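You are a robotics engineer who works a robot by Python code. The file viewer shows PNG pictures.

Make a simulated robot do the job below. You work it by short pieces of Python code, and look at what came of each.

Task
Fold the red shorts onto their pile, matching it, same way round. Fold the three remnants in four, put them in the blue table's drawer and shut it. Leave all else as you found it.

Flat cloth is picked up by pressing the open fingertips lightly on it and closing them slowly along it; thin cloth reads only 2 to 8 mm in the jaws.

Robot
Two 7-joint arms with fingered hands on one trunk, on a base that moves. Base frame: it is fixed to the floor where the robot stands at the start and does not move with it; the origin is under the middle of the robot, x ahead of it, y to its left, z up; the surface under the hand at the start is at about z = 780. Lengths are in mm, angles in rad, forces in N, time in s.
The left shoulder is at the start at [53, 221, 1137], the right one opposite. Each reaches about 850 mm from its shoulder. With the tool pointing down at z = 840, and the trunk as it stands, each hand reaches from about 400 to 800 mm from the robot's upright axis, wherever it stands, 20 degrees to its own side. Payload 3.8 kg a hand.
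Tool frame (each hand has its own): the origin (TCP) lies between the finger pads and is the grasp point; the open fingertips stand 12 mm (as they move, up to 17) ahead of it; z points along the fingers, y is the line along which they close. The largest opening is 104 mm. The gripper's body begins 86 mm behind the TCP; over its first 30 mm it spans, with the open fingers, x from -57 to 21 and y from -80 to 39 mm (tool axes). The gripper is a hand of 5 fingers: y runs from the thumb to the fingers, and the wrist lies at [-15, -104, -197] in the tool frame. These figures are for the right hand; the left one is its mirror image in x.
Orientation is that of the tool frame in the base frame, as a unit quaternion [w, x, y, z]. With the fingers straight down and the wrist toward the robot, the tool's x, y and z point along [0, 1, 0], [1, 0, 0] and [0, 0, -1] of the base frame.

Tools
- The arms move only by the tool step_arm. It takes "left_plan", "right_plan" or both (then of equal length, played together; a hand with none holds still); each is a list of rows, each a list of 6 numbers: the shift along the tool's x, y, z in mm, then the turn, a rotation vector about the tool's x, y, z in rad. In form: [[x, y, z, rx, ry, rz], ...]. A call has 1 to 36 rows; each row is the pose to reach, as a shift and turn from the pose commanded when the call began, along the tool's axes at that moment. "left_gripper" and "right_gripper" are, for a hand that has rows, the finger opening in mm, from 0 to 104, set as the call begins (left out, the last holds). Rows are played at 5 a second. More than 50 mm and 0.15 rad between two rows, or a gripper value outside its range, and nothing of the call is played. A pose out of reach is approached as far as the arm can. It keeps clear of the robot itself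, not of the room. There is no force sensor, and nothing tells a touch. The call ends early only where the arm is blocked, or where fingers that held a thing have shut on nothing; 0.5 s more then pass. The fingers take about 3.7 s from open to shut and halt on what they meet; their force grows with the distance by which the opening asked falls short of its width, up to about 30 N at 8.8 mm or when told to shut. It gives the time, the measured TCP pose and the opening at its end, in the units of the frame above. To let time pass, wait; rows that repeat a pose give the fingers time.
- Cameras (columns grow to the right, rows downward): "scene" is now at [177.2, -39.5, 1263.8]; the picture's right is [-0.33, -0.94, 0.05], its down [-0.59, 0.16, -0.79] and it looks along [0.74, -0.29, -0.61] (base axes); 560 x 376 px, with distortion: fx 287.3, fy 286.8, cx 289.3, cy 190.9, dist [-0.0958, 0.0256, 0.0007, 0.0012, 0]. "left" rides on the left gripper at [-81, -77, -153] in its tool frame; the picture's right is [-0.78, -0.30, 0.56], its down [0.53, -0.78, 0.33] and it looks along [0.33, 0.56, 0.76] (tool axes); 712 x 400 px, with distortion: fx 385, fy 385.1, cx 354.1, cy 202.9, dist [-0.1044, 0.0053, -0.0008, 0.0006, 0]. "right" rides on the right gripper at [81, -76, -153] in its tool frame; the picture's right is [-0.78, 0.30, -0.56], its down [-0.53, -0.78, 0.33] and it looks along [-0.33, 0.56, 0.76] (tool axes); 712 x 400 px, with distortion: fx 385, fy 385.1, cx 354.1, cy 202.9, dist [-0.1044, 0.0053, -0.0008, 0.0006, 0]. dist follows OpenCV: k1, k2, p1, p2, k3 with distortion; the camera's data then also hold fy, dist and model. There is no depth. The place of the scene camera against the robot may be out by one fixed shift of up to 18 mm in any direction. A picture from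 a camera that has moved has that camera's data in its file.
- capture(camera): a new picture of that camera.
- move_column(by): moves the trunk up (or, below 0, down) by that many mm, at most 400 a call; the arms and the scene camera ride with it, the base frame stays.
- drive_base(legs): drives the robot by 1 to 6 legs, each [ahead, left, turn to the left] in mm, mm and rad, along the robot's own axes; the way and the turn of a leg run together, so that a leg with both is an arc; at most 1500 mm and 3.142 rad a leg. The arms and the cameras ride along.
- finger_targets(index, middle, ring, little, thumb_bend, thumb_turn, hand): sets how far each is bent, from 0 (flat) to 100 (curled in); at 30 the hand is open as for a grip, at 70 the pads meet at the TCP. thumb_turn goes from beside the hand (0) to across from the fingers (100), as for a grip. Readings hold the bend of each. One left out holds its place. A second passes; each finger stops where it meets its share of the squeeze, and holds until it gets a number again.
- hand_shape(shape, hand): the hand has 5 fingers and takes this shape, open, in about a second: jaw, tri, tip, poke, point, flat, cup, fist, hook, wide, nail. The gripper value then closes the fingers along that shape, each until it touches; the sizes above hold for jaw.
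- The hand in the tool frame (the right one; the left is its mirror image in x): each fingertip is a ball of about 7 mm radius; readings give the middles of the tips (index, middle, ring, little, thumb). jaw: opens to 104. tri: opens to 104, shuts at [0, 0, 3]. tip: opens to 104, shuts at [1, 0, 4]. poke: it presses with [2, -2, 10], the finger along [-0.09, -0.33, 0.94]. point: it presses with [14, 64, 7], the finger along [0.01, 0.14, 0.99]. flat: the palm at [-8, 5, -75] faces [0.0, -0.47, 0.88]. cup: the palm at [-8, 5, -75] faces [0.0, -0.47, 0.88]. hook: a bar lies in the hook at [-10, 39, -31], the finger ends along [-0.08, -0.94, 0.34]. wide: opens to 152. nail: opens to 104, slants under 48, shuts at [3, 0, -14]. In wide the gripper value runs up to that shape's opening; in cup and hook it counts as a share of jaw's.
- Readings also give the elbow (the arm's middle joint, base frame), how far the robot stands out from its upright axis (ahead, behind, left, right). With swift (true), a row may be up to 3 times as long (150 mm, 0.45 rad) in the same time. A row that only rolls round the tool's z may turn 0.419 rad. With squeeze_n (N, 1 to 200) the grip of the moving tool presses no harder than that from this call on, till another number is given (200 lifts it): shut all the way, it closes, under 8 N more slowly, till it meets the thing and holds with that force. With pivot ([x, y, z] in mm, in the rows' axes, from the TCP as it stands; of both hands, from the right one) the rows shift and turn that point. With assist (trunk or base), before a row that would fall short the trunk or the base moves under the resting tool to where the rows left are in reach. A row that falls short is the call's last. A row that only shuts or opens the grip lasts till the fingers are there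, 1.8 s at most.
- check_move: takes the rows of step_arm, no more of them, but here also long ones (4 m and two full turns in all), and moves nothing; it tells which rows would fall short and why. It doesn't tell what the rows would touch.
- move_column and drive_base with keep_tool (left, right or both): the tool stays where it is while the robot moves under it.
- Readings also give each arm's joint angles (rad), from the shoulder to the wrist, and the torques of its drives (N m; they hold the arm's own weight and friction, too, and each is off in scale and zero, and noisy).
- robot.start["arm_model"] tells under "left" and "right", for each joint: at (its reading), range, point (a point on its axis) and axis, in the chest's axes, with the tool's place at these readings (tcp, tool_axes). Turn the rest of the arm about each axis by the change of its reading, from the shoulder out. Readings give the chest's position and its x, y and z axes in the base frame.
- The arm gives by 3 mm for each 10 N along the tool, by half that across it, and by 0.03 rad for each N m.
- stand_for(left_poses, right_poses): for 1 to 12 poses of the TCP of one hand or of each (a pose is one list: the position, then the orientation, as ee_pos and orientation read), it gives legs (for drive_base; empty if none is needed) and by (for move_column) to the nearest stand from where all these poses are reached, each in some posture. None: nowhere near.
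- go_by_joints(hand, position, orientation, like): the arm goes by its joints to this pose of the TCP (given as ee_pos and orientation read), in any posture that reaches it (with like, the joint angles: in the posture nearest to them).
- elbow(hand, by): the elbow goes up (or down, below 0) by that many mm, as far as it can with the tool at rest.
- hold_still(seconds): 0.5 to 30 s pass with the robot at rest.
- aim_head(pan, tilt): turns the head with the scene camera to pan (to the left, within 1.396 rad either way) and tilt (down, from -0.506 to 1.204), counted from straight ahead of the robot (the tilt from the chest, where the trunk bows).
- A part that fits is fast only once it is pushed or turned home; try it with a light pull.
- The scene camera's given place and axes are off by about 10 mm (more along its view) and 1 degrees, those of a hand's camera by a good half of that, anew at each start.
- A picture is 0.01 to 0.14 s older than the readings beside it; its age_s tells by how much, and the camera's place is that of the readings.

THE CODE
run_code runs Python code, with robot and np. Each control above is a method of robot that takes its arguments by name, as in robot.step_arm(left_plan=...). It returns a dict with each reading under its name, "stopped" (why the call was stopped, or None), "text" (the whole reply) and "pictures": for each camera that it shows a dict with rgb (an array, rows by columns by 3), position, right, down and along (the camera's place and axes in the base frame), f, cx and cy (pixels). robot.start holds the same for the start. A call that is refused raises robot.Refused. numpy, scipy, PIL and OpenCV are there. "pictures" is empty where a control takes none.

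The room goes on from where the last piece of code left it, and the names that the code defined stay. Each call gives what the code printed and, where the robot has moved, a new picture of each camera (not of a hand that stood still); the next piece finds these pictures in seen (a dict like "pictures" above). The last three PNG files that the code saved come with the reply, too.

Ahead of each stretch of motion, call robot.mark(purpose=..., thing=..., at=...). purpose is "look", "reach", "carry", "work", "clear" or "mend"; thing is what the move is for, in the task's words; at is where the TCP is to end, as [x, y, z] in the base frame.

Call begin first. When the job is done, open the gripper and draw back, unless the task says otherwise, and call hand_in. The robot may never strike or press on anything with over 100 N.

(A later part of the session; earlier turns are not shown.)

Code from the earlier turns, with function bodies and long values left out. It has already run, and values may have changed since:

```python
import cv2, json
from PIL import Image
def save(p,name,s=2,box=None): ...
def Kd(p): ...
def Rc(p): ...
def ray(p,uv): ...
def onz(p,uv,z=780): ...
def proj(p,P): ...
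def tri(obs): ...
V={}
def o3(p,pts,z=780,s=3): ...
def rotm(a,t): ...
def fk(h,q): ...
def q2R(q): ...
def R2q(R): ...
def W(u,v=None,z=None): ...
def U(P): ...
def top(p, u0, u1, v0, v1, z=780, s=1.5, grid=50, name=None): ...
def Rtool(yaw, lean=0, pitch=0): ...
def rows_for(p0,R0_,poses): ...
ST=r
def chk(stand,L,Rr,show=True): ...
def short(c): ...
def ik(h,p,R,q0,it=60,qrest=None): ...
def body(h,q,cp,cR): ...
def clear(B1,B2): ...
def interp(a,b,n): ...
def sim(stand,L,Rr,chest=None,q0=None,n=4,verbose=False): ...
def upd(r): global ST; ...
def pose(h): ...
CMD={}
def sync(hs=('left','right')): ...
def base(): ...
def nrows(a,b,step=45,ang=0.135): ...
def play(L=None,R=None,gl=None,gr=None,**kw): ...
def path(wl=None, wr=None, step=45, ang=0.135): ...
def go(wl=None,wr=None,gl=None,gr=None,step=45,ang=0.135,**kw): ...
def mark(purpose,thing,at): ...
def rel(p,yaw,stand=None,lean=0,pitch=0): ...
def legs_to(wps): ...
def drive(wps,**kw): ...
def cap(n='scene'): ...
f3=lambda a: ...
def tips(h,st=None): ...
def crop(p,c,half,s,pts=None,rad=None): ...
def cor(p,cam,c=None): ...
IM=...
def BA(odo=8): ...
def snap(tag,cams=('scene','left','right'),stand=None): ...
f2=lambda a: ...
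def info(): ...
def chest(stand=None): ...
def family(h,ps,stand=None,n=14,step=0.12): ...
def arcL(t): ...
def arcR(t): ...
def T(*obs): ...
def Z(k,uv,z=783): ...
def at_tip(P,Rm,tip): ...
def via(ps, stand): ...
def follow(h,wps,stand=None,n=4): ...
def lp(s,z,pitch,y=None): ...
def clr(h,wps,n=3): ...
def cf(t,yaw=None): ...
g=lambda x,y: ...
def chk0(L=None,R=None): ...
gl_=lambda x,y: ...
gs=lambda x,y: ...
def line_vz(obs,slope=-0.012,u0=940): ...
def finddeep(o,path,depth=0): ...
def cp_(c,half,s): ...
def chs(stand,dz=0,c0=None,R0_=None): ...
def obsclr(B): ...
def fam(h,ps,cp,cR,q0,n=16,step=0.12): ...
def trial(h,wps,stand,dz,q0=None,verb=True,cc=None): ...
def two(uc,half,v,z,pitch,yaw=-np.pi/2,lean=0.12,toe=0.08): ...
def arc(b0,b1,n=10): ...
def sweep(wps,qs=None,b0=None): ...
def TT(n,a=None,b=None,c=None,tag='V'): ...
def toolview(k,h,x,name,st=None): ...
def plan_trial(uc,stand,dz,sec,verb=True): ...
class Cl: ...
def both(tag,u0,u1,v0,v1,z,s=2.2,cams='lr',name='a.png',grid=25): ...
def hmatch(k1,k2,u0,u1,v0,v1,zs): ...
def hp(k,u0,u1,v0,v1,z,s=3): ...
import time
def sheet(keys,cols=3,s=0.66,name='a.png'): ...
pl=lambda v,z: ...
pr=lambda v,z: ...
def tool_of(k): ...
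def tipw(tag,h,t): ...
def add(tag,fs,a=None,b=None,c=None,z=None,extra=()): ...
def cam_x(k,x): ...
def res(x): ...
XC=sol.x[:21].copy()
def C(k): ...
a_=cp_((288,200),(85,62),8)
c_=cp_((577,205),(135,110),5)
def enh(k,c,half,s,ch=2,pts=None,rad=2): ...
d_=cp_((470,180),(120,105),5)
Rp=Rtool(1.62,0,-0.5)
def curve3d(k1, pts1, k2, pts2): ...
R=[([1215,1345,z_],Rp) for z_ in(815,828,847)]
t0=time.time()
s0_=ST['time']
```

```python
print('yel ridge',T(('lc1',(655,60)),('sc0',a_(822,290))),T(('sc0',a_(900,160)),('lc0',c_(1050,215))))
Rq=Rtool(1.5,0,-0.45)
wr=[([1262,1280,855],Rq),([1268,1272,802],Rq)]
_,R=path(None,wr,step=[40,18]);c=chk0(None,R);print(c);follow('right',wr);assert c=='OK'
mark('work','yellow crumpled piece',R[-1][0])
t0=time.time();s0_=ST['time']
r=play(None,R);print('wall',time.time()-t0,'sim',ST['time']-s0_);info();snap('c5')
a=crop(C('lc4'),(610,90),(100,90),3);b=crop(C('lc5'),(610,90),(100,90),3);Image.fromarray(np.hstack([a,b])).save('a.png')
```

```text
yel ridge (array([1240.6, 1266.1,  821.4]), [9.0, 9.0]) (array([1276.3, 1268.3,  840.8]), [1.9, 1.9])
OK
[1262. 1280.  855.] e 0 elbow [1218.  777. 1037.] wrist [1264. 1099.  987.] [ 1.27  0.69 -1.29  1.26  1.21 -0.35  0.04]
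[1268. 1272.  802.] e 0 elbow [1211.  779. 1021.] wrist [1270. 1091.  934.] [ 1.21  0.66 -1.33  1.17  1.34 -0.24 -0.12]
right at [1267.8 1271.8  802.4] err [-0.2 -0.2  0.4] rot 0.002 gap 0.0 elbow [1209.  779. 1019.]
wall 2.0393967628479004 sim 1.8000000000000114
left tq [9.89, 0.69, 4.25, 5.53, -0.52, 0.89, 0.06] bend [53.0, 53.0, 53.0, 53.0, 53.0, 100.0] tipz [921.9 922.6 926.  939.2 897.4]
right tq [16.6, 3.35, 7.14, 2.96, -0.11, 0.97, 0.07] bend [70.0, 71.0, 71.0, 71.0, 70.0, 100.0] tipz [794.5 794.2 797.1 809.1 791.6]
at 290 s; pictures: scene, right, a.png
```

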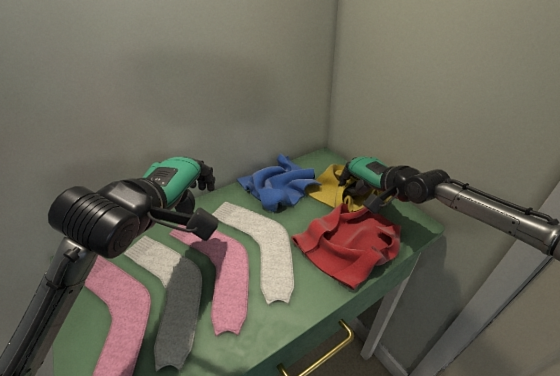

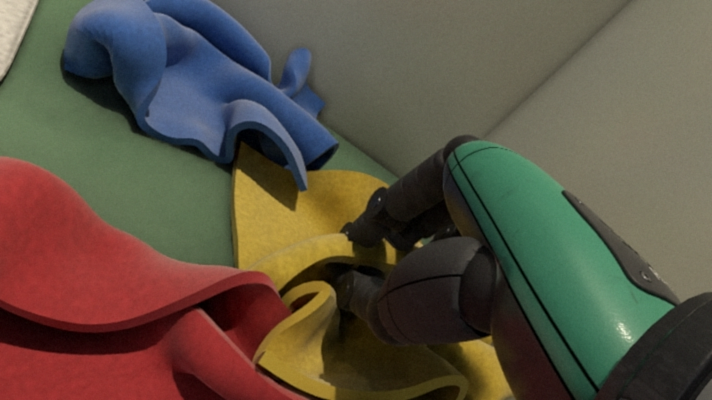

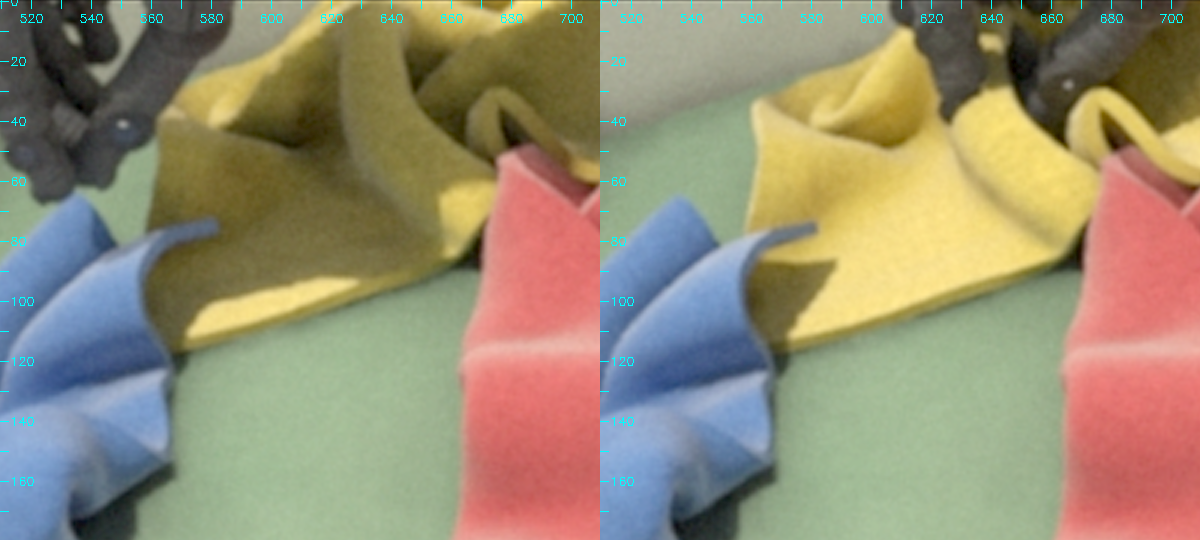

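```python
Rq2=Rtool(1.3,0,-0.45)
wr=[([1255,1262,850],Rq),([1150,1195,850],Rq2),([1135,1190,800],Rq2)]
_,R=path(None,wr,step=[25,45,18]);c=chk0(None,R);print(c);follow('right',wr);assert c=='OK'
mark('work','red crumpled piece',R[-1][0])
t0=time.time();s0_=ST['time']
r=play(None,R);print('wall',time.time()-t0,'sim',ST['time']-s0_);info();snap('c6')
```

```text
OK
[1255. 1262.  850.] e 0 elbow [1222.  758. 1031.] wrist [1257. 1082.  982.] [ 1.21  0.75 -1.25  1.36  1.1  -0.36  0.13]
[1150. 1195.  850.] e 0 elbow [1199.  699.  972.] wrist [1116. 1018.  982.] [ 0.8   0.8  -0.97  1.95  0.2  -0.8   0.9 ]
[1135. 1190.  800.] e 0 elbow [1183.  694.  950.] wrist [1101. 1013.  932.] [ 0.7   0.75 -0.99  1.89  0.03 -0.74  0.97]
right at [1134.3 1189.6  801.1] err [-0.7 -0.4  1.1] rot 0.004 gap 0.0 elbow [1181.  693.  948.]
wall 2.4568045139312744 sim 2.1999999999999886
left tq [9.92, 0.57, 4.23, 5.44, -0.57, 0.93, 0.05] bend [53.0, 53.0, 53.0, 53.0, 53.0, 100.0] tipz [921.9 922.7 926.1 939.2 897.4]
right tq [10.84, 3.02, 6.07, 4.91, -0.71, 0.68, 0.03] bend [70.0, 71.0, 71.0, 71.0, 70.0, 100.0] tipz [793.2 792.9 795.8 807.7 790.3]
at 292 s; pictures: scene, right
```

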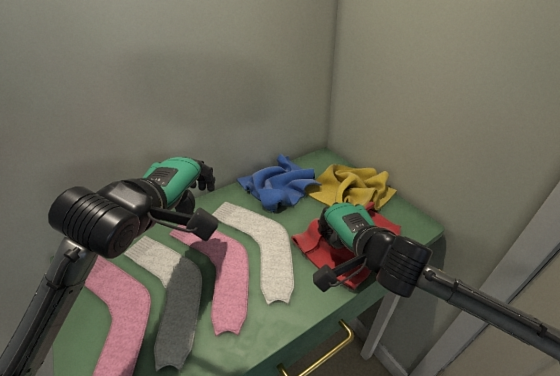

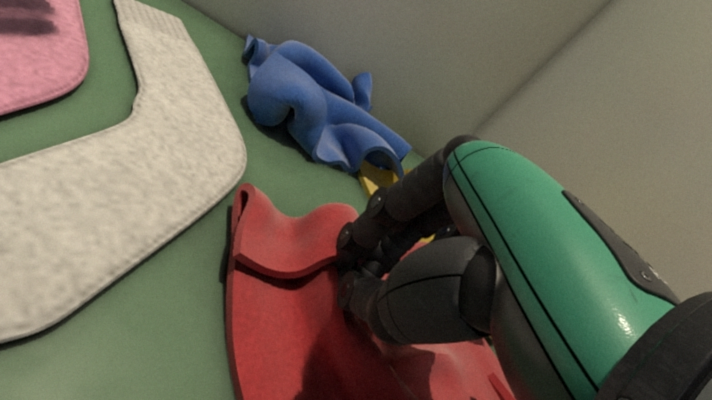

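```python
a=crop(C('rk'),(540,45),(70,45),5);b=crop(C('rn'),(545,55),(70,45),5);c1=crop(C('r0'),(575,175),(70,45),5);d1=crop(C('lS3'),(450,190),(70,45),5)
Image.fromarray(np.vstack([np.hstack([a,b]),np.hstack([c1,d1])])).save('a.png')
save(IM['se'][0],'b.png',2.5);save(IM['sH'][0],'c.png',2.5)
```

```text
at 292 s; pictures: a.png, b.png, c.png
```

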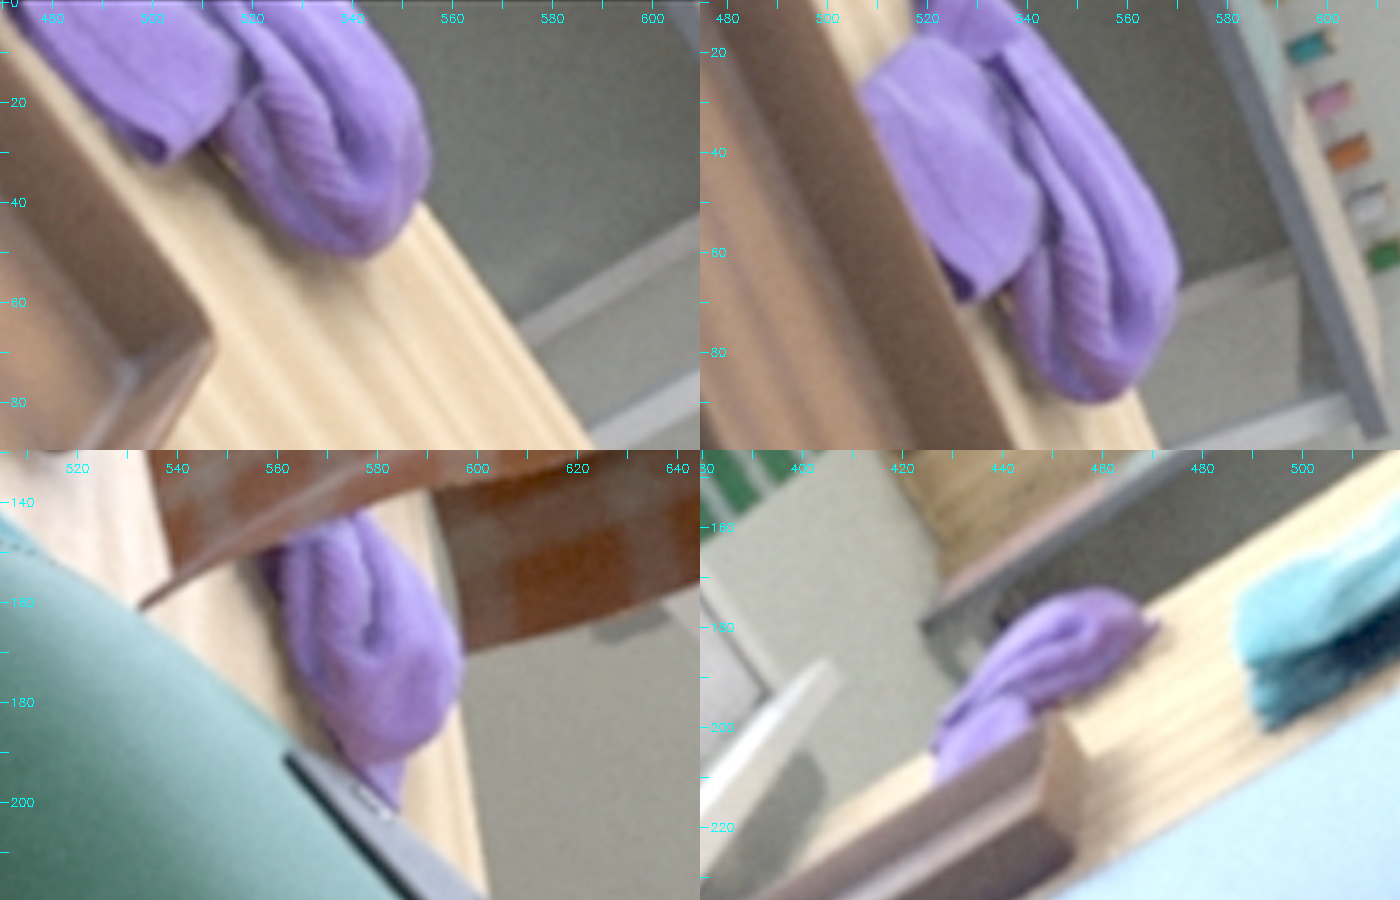

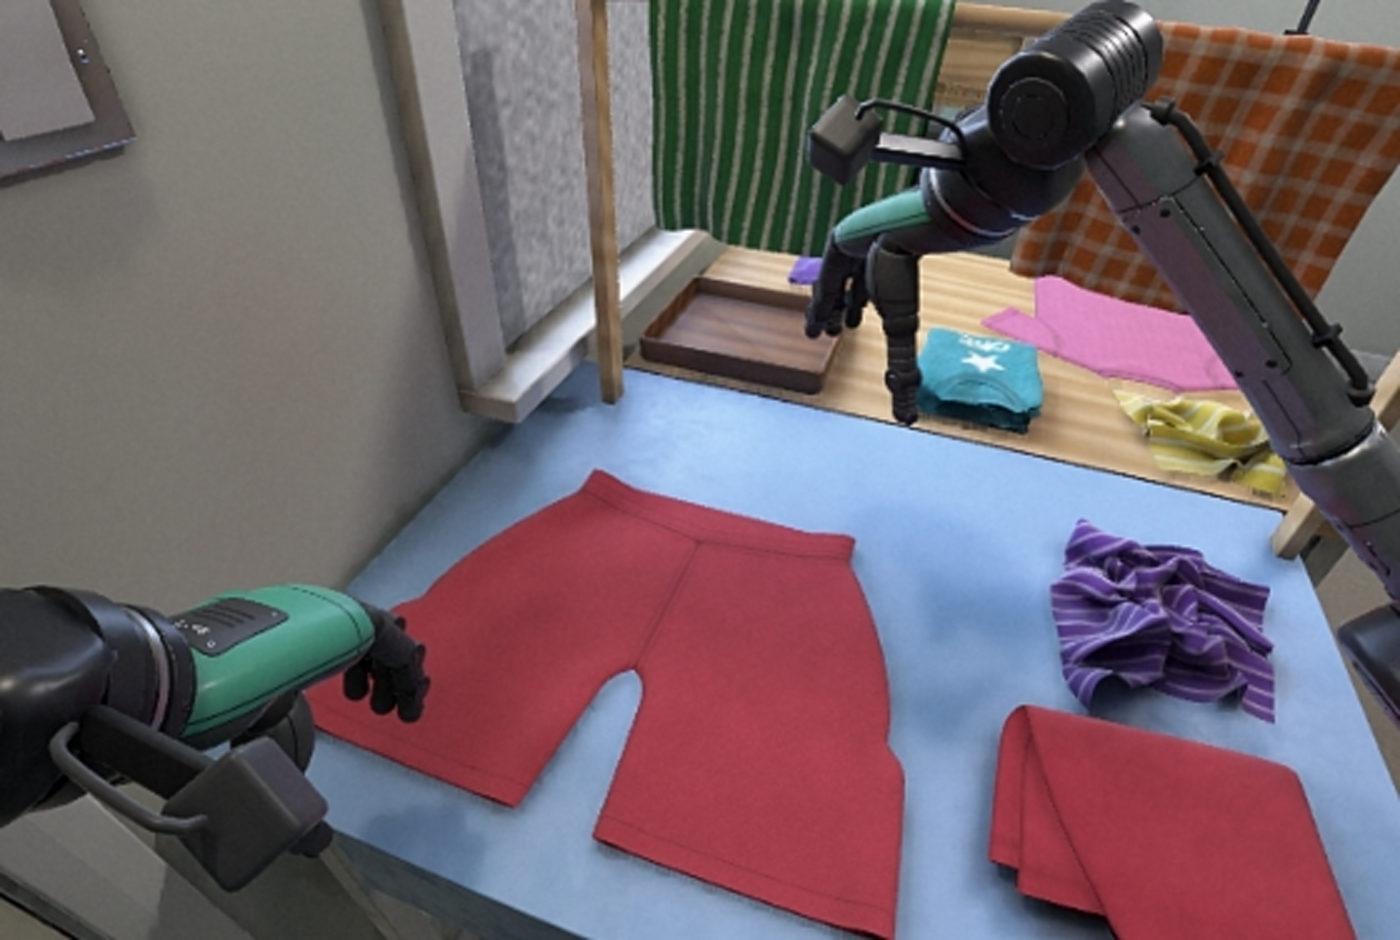

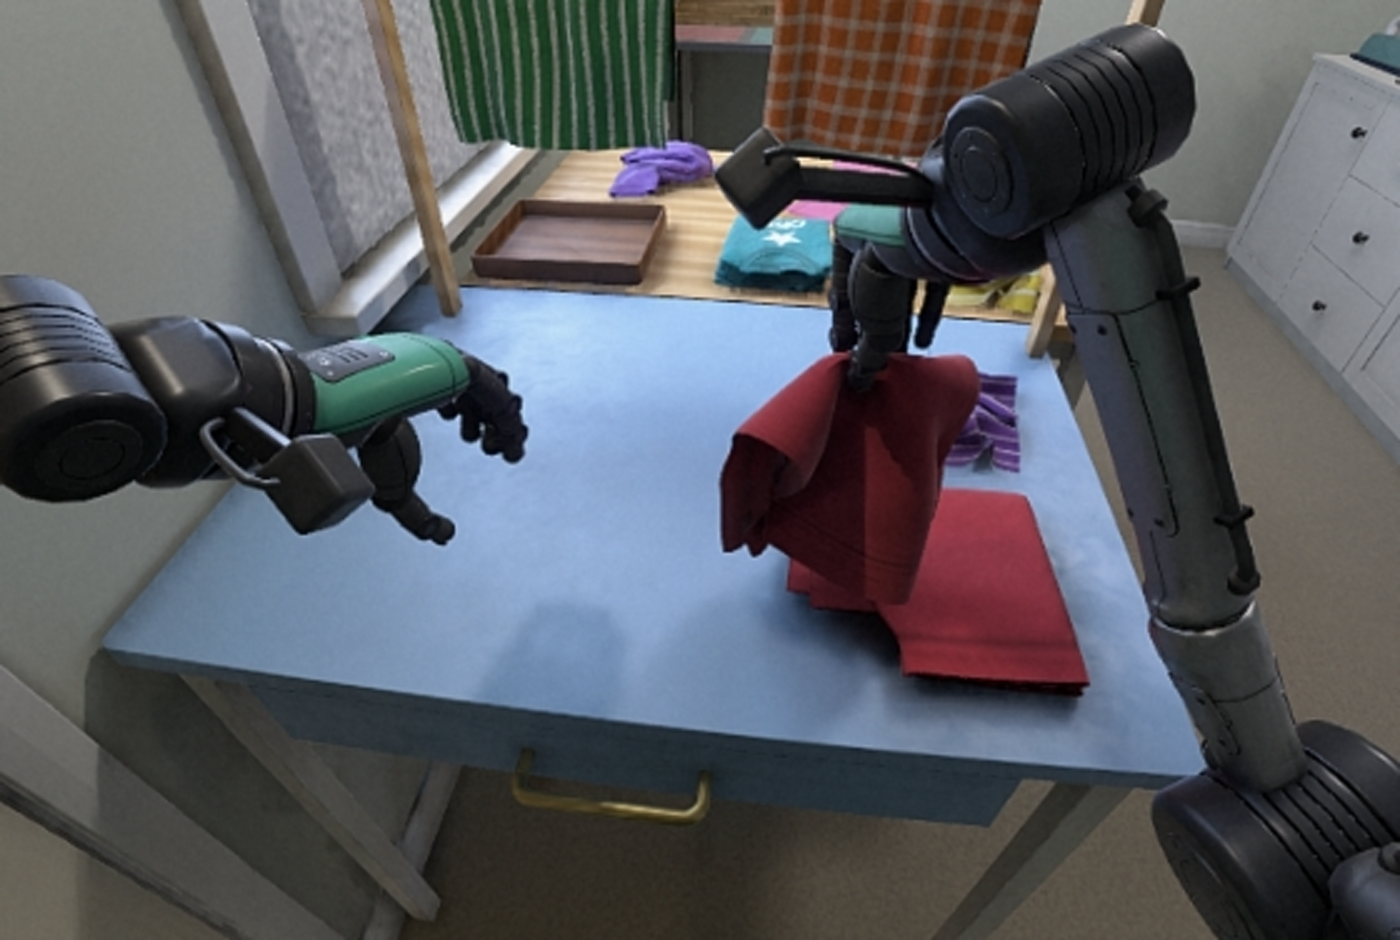

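```python
for box in[(570,620,-2505,-2440)]:
    zs=np.arange(770,795,0.5);best=[]
    for z in zs:
        a=hp('la3',*box,z);b=hp('ra3',box[0],box[1],box[2]-3,box[3]+3,z)
        m=cv2.matchTemplate(b.astype(np.float32),a.astype(np.float32),cv2.TM_CCORR_NORMED);best.append((m.max(),int(m.argmax())))
    i=int(np.argmax([x[0] for x in best]));print(box,zs[i],best[i])
Li=W([683.9,-2488.9,785.6]);Ri=W([503.4,-2484.4,784.1])
a=crop(C('ra3'),(35,40),(35,30),9,pts=[Li]);b=crop(C('la3'),(677,30),(35,30),9,pts=[Ri])
c1=crop(C('la3'),(370,262),(35,30),9,pts=[Li]);d1=crop(C('ra3'),(340,270),(35,30),9,pts=[Ri])
Image.fromarray(np.vstack([np.hstack([a,b]),np.hstack([c1,d1])])).save('a.png')
print(curve3d('lb4',[(398,365),(415,357),(438,347),(455,328)],'lb3',[(436,394),(455,380),(480,370),(503,350),(513,330)]))
print(curve3d('lb4',[(398,365),(415,357),(438,347),(455,328)],'sb3',[cp_((230,205),(50,35),9)(*x) for x in[(205,530),(225,485),(260,468),(330,473),(410,470)]]))
```

```text
(570, 620, -2505, -2440) 778.5 (np.float32(0.80349), 2)
[[-147.9 1329.   798.9    0.3]
 [-137.7 1326.6  802.8    0.2]
 [-134.8 1337.6  786.1    0.3]
 [-123.4 1339.2  790.9    0.2]]
[[-149.9 1331.2  795.6    0.1]
 [-142.3 1332.4  794.1    0. ]
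 [-131.2 1332.1  794.3    0.1]
 [-125.2 1342.5  786.2    0.1]]
at 292 s; pictures: a.png
```

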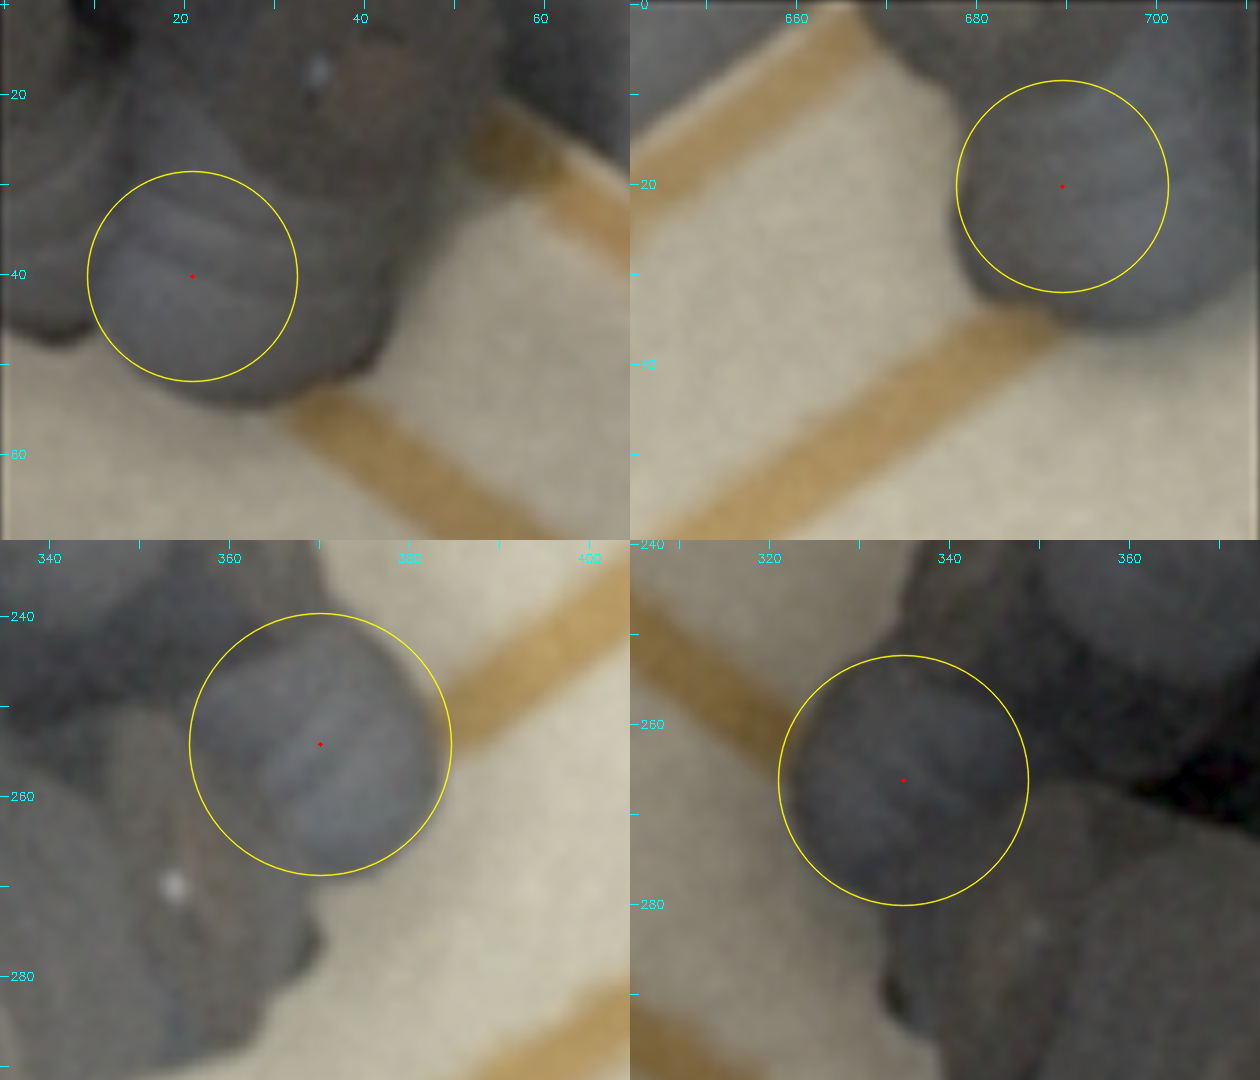

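```python
print([robot.capture(camera='right').get('right_fingertips') for _ in range(1)],ST['right_fingertips'])
tl=rel((510,190,950),-0.1,pitch=-0.9);tr=rel((510,-190,950),0.1,pitch=-0.9)
wr=[([1135,1188,845],Rq2),tr];wl=[interp(CMD['left'],tl,3)[0],tl]
L,R=path(wl,wr,step=[15,45]);c=chk0(L,R);print(c);assert c=='OK'
mark('clear','red crumpled piece',tr[0])
r=play(L,R,gr=45);print(ST['stands out'])
wps=[(500,580,0.3),(330,320,-0.85)];sweep(wps)
mark('look','red shorts',rel((510,-190,950),0,wps[-1])[0])
t0=time.time();s0_=ST['time']
r=drive(wps);print('wall',time.time()-t0,'sim',ST['time']-s0_);snap('d0');save(IM['sd0'][0],'a.png',2.5)
```

```text
[None] [[6.9, 6.2, 4.0], [-10.9, 4.2, 3.4], [-28.5, 4.3, 0.2], [-42.0, 6.4, -12.0], [-0.8, -3.7, 2.4]]
OK
left at [ 876.1 1292.8  949.9] err [-0.7 -0.2 -0.1] rot 0.005 gap 45.0 elbow [475. 954. 870.]
right at [1189.6 1078.2  950.3] err [-0.9 -0.3  0.3] rot 0.004 gap 45.1 elbow [1196.  564. 1019.]
[540.0, 380.0, 400.0, 560.0]
(500, 580, 0.3) wall,pole,post,table(axis),lampfoot(axis),lowest [ 142. 2231.  605.    0. 2567.  798.]
(330, 320, -0.85) wall,pole,post,table(axis),lampfoot(axis),lowest [ 313. 1897.  285.    0. 2295.  798.]
base [327.67 335.28  -0.89] stands out [540.0, 380.0, 400.0, 560.0]
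wall 5.006481170654297 sim 5.300000000000011
at 300 s; pictures: scene, right, left, a.png
```

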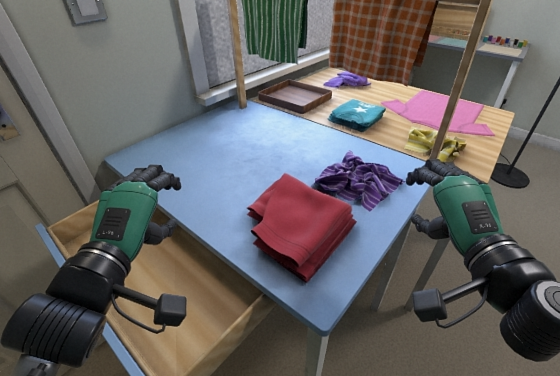

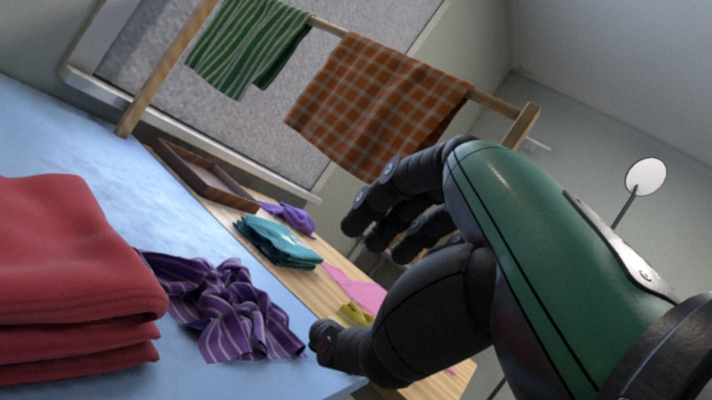

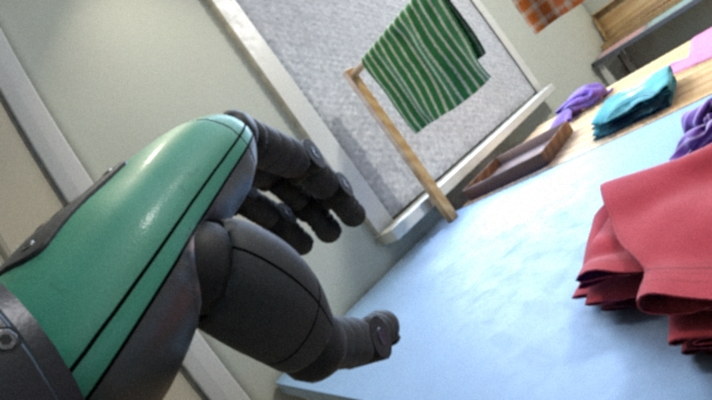

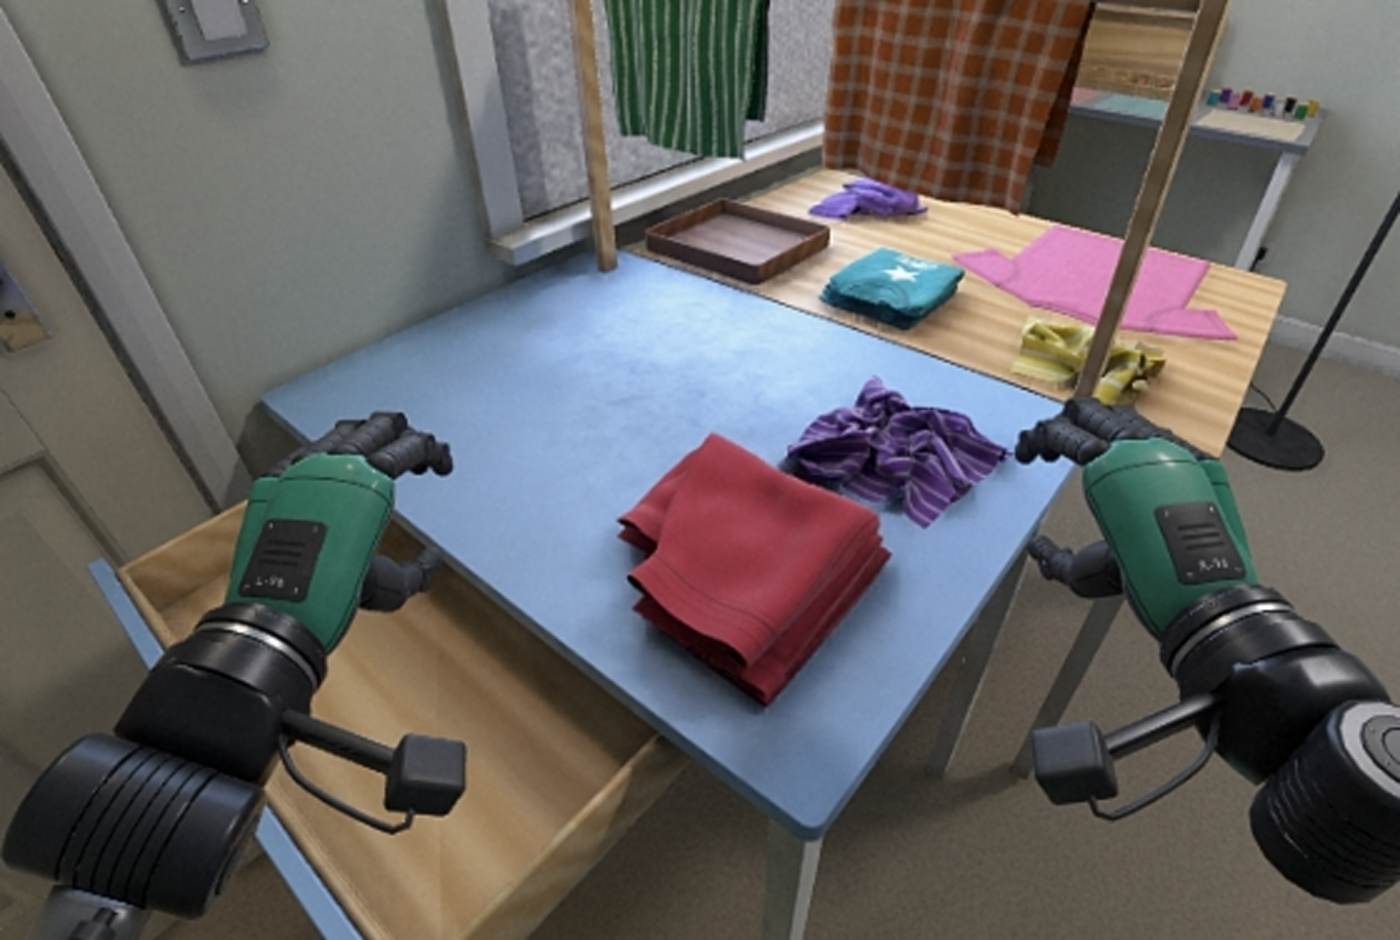

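```python
Image.fromarray(crop(C('sd0'),(325,215),(90,72),6)).save('a.png')
print(T(('sd0',(284.5,173.5)),('rd0',(80,176)),('ld0',(712,150))),T(('sd0',(350.5,207)),('rd0',(166,296))))
im=top(C('sd0'),540,900,-520,20,z=820,s=1.8,grid=25,name='b.png')
```

```text
(array([ 717.7, -162.6,  880.1]), [36.0, 9.0, 30.1]) (array([ 617.3, -213.7,  843.9]), [1.2, 1.2])
at 300 s; pictures: a.png, b.png
```

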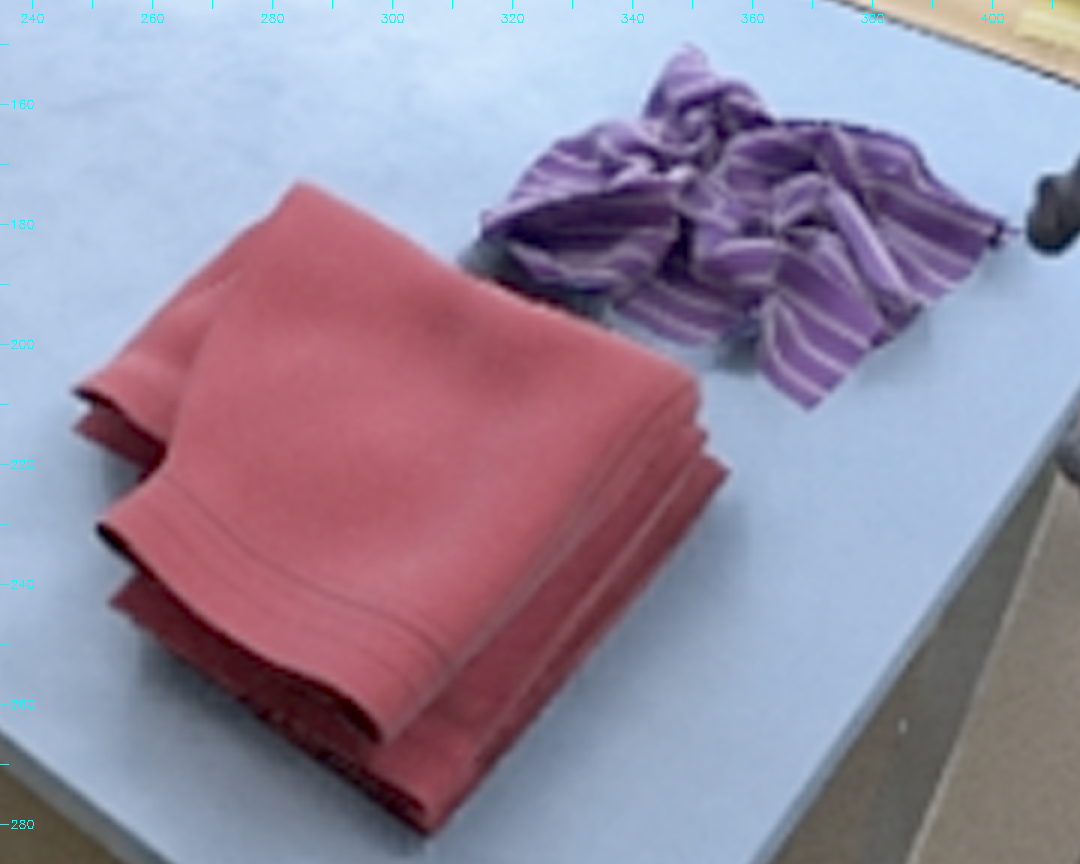

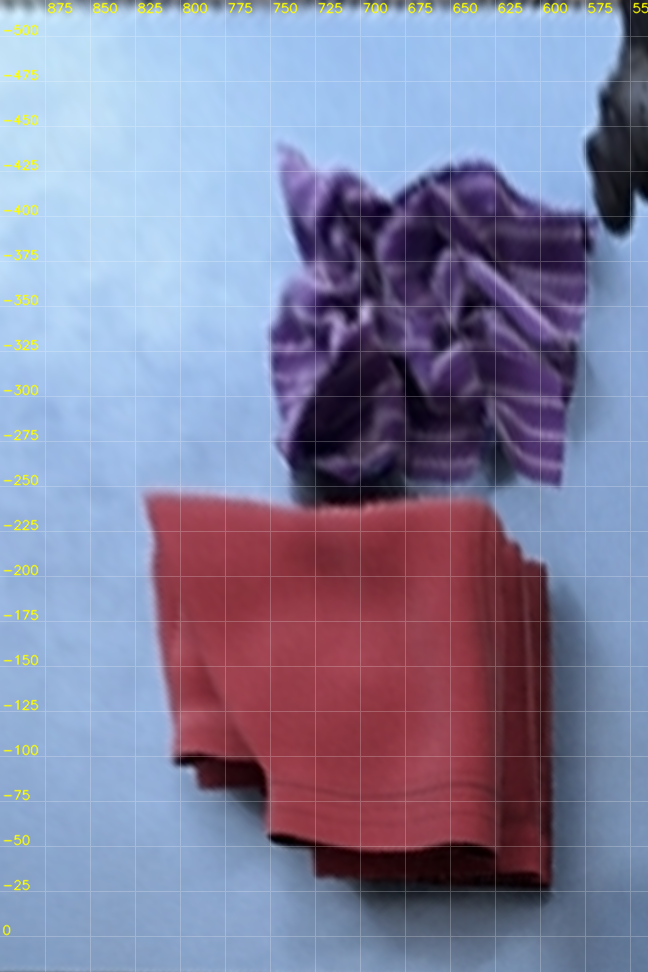

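```python
Rl=Rtool(-1.25,0,-0.45);Rr=Rtool(-0.5,0,-0.45)
wl=[([793,-235,885],Rl)];wr=[([662,-362,870],Rr)]
L,R=path(wl,wr,step=45);c=chk0(L,R);print(c);follow('left',wl);follow('right',wr);assert c=='OK'
mark('look','red shorts',wl[-1][0])
t0=time.time();s0_=ST['time']
r=play(L,R);print('wall',time.time()-t0,'sim',ST['time']-s0_);snap('d1')
L=[([793,-235,z_],Rl) for z_ in(875,866,859,855)];R=[([662,-362,z_],Rr) for z_ in(852,838,827,820)]
t0=time.time();s0_=ST['time']
r=play(L,R);print('wall',time.time()-t0,'sim',ST['time']-s0_);info();snap('d2')
Image.fromarray(np.vstack([np.hstack([IM[c_+'d1'][0]['rgb'],IM[c_+'d2'][0]['rgb']]) for c_ in 'lr'])).save('a.png')
```

```text
OK
[ 793. -235.  885.] e 0 elbow [684. 257. 957.] wrist [ 750.  -60. 1017.] [ 0.97  0.08 -0.6   1.17  0.29 -0.75  0.22]
[ 662. -362.  870.] e 0 elbow [ 214. -133. 1067.] wrist [ 497. -289. 1002.] [ 1.41  0.68 -1.47  1.15  1.13 -0.3   0.28]
left at [ 793.4 -235.8  884. ] err [ 0.4 -0.8 -1. ] rot 0.004 gap 45.0 elbow [705. 263. 971.]
right at [ 662.1 -362.1  870.1] err [ 0.1 -0.1  0.1] rot 0.004 gap 45.1 elbow [ 213. -132. 1060.]
wall 1.7544794082641602 sim 1.8000000000000114
left at [ 792.8 -235.6  855.3] err [-0.2 -0.6  0.3] rot 0.005 gap 45.0 elbow [698. 264. 963.]
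right at [ 661.8 -362.2  819.9] err [-0.2 -0.2 -0.1] rot 0.005 gap 45.1 elbow [ 225. -124. 1040.]
wall 18.56956696510315 sim 1.8999999999999773
left tq [17.39, -1.93, 5.27, 5.67, -0.28, 0.8, 0.03] bend [53.0, 53.0, 53.0, 53.0, 53.0, 100.0] tipz [856.7 857.5 860.8 873.9 832.3]
right tq [17.07, 2.33, 6.7, 2.02, -0.15, 1.09, 0.01] bend [53.0, 53.0, 53.0, 53.0, 53.0, 100.0] tipz [822.1 822.9 826.9 838.4 797.5]
at 304 s; pictures: scene, right, left, a.png
```

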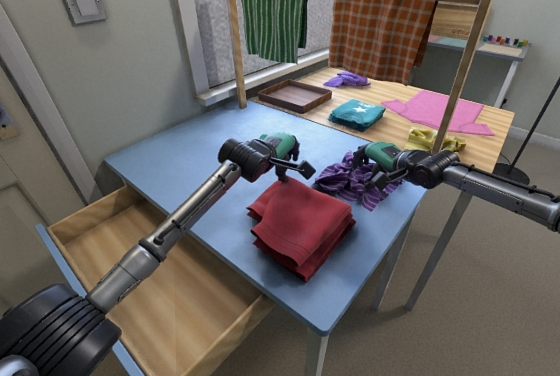

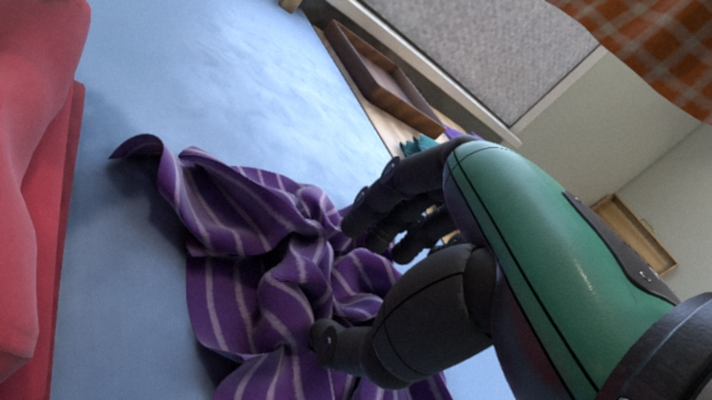

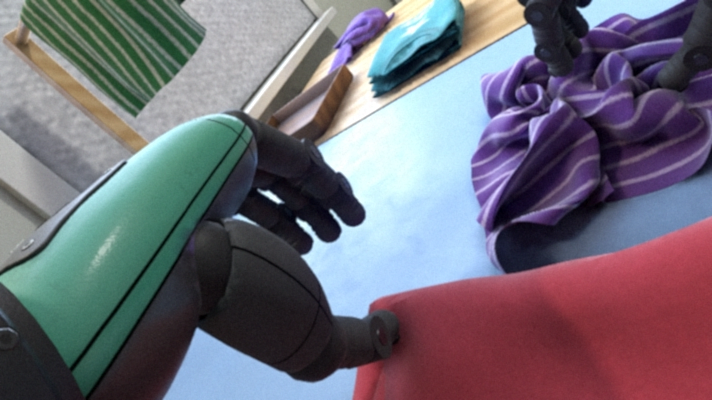

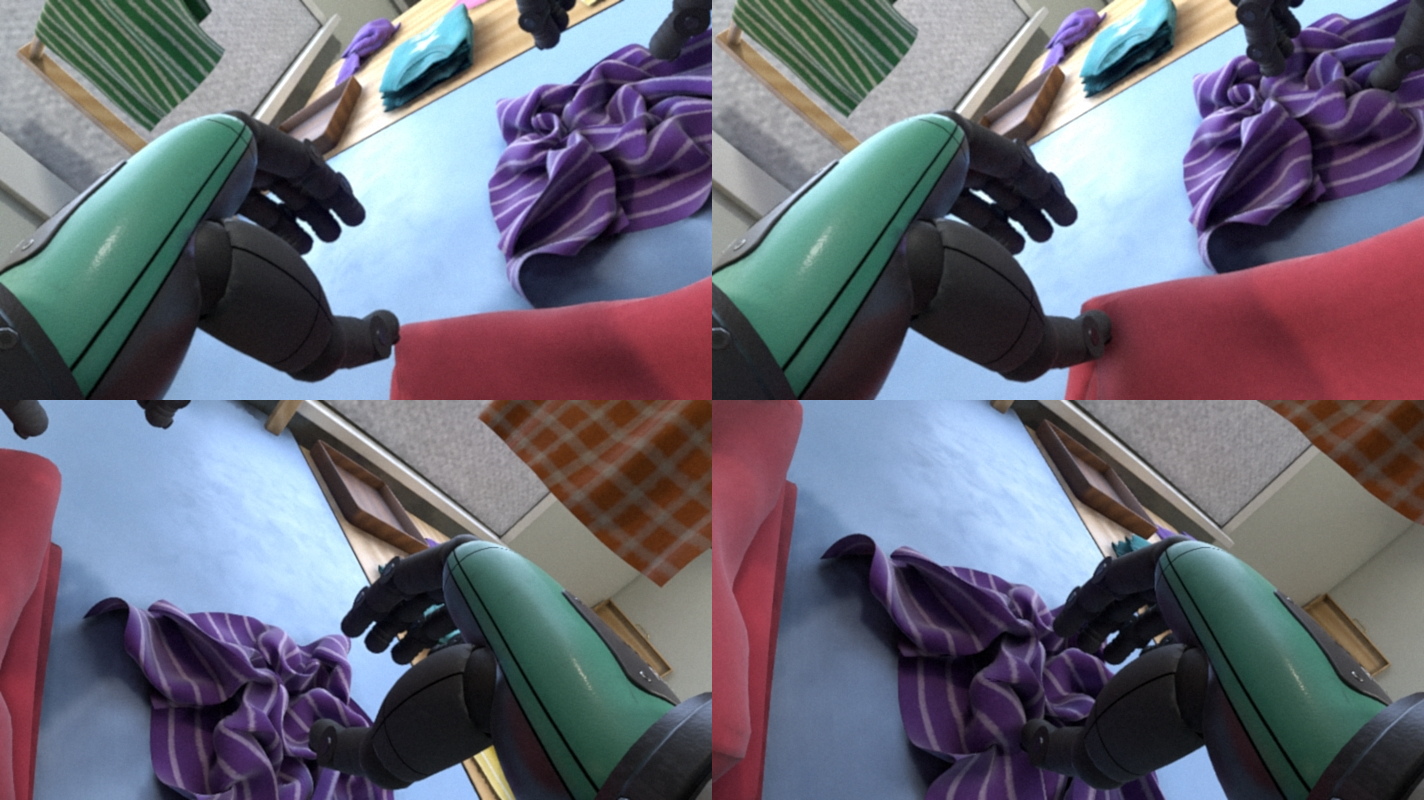

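```python
a=crop(C('sd0'),(340,190),(70,45),7);b=crop(C('sd2'),(340,190),(70,45),7);Image.fromarray(np.vstack([a,b])).save('a.png')
a=crop(C('rd1'),(290,320),(110,80),4);b=crop(C('rd2'),(310,320),(110,80),4);Image.fromarray(np.vstack([a,b])).save('b.png')
a=crop(C('ld1'),(612,140),(100,110),3);b=crop(C('ld2'),(612,110),(100,110),3);Image.fromarray(np.hstack([a,b])).save('c.png')
```

```text
at 304 s; pictures: a.png, b.png, c.png
```

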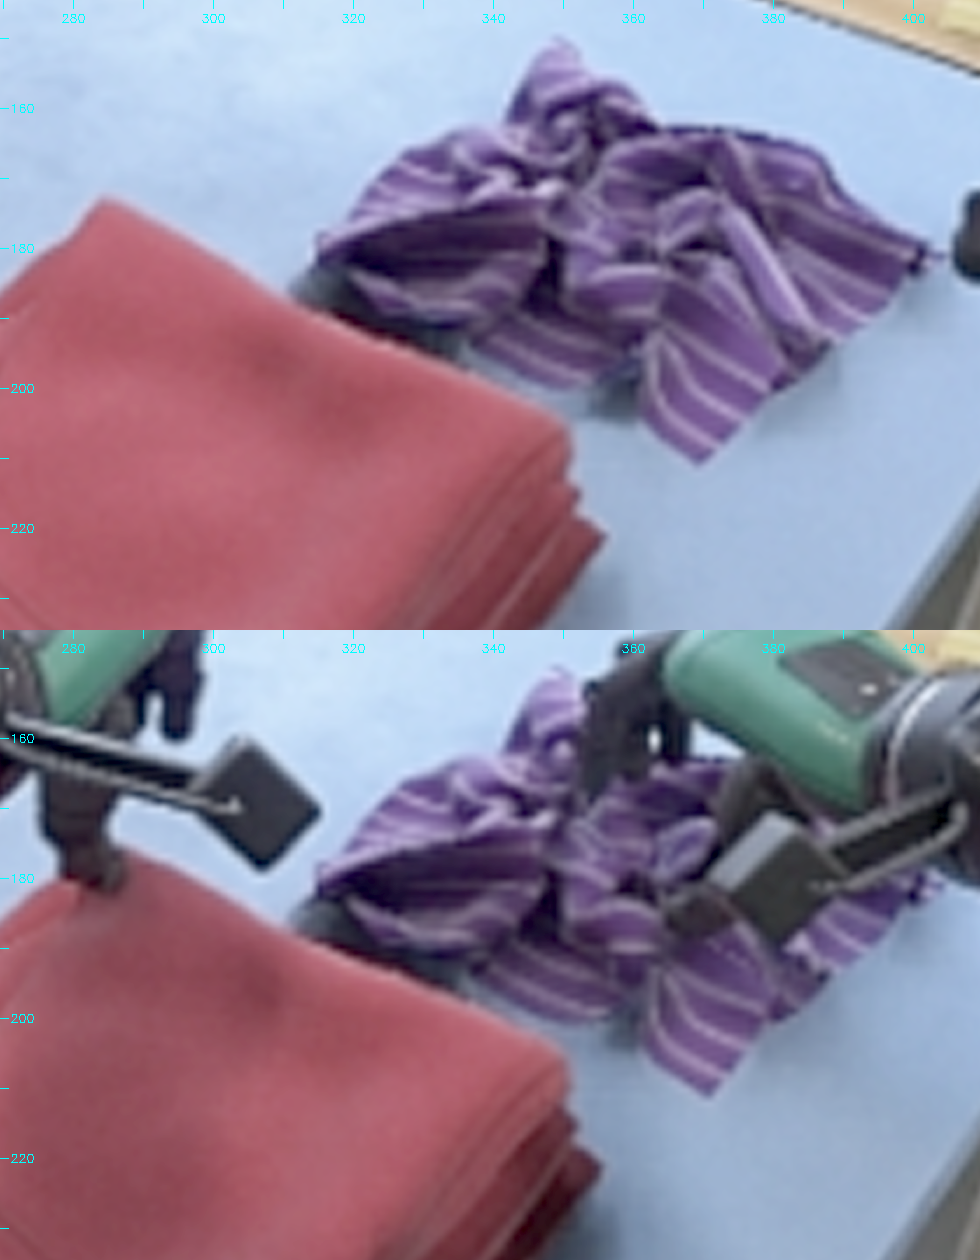

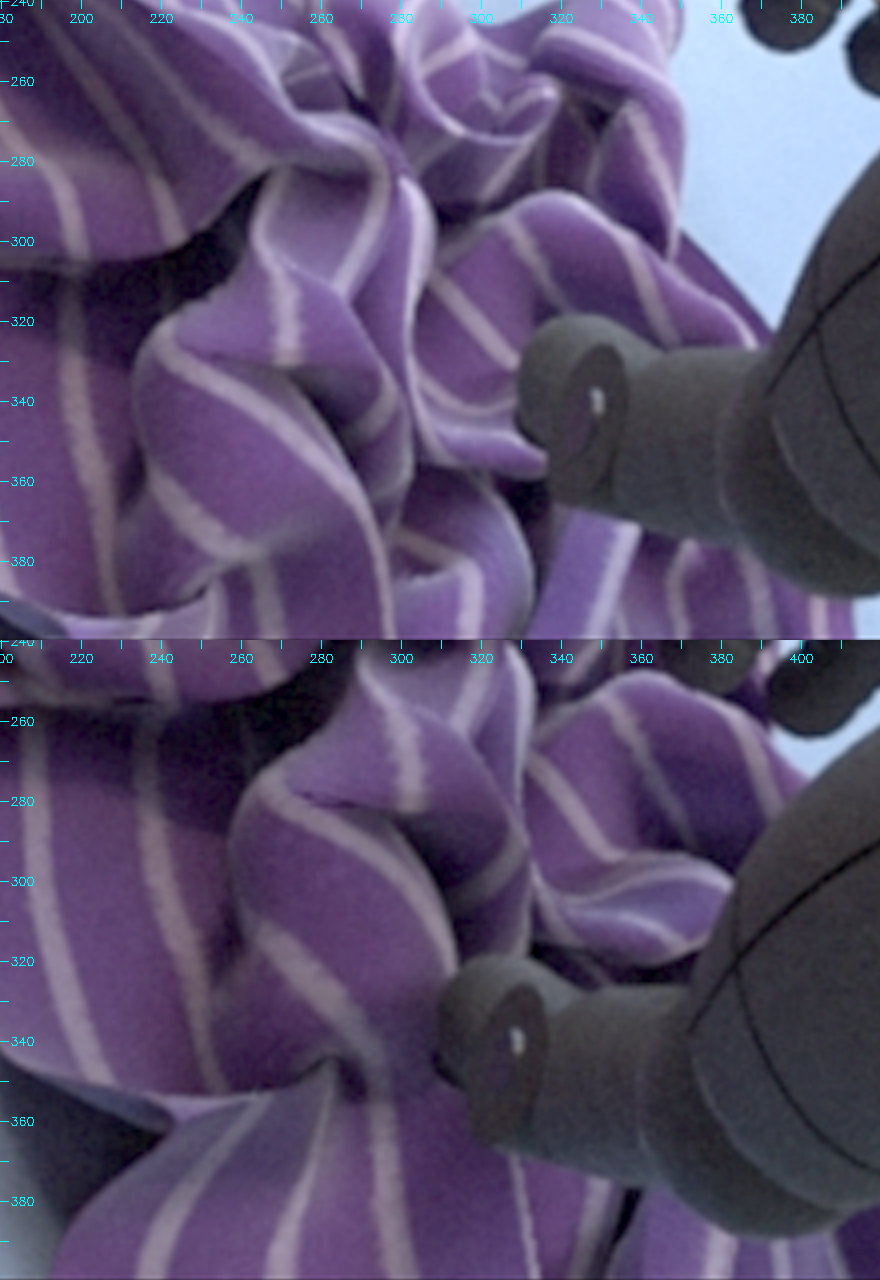

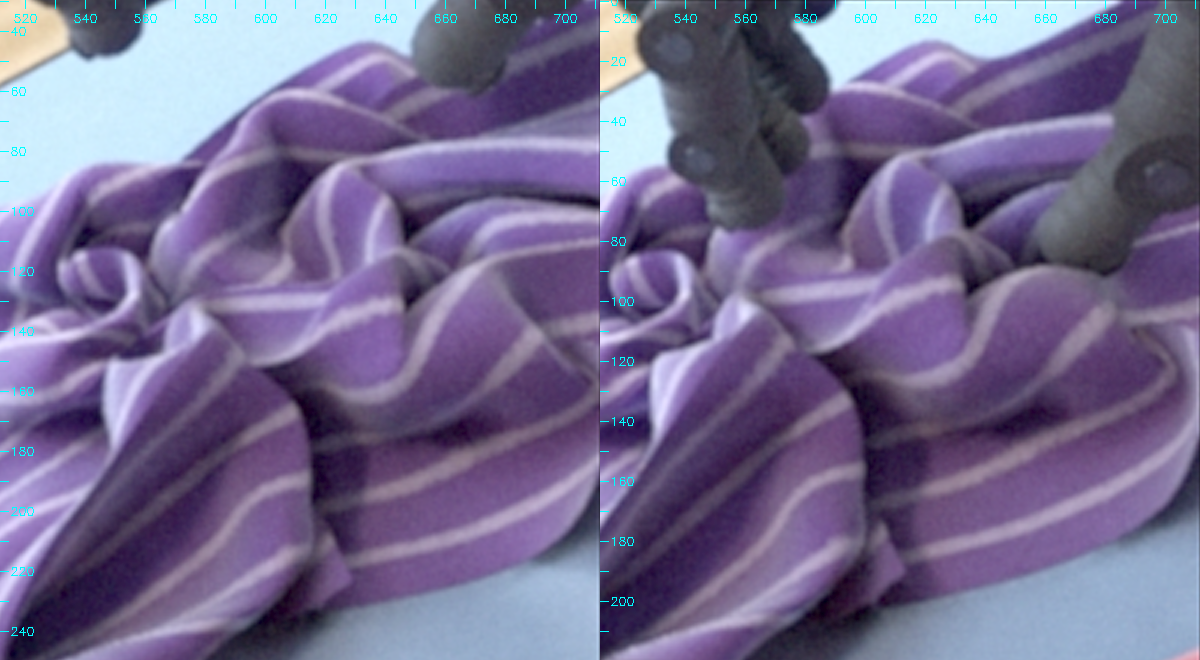

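```python
Va=cam_x('s0',XC);
IM['sVa']=(V['a'],'scene',0);IM['sVb']=(V['b'],'scene',0)
a=crop(C('sVa'),(168,240),(45,30),7);b=crop(C('r0'),(470,365),(63,42),5);c1=crop(C('s0'),(420,185),(45,30),7);d1=crop(C('sT'),(128,152),(45,30),7)
Image.fromarray(np.vstack([np.hstack([a,b]),np.hstack([c1,d1])])).save('a.png')
save(IM['rd0'][0],'b.png',2)
save(IM['rS3'][0],'c.png',2)
```

```text
at 304 s; pictures: a.png, b.png, c.png
```

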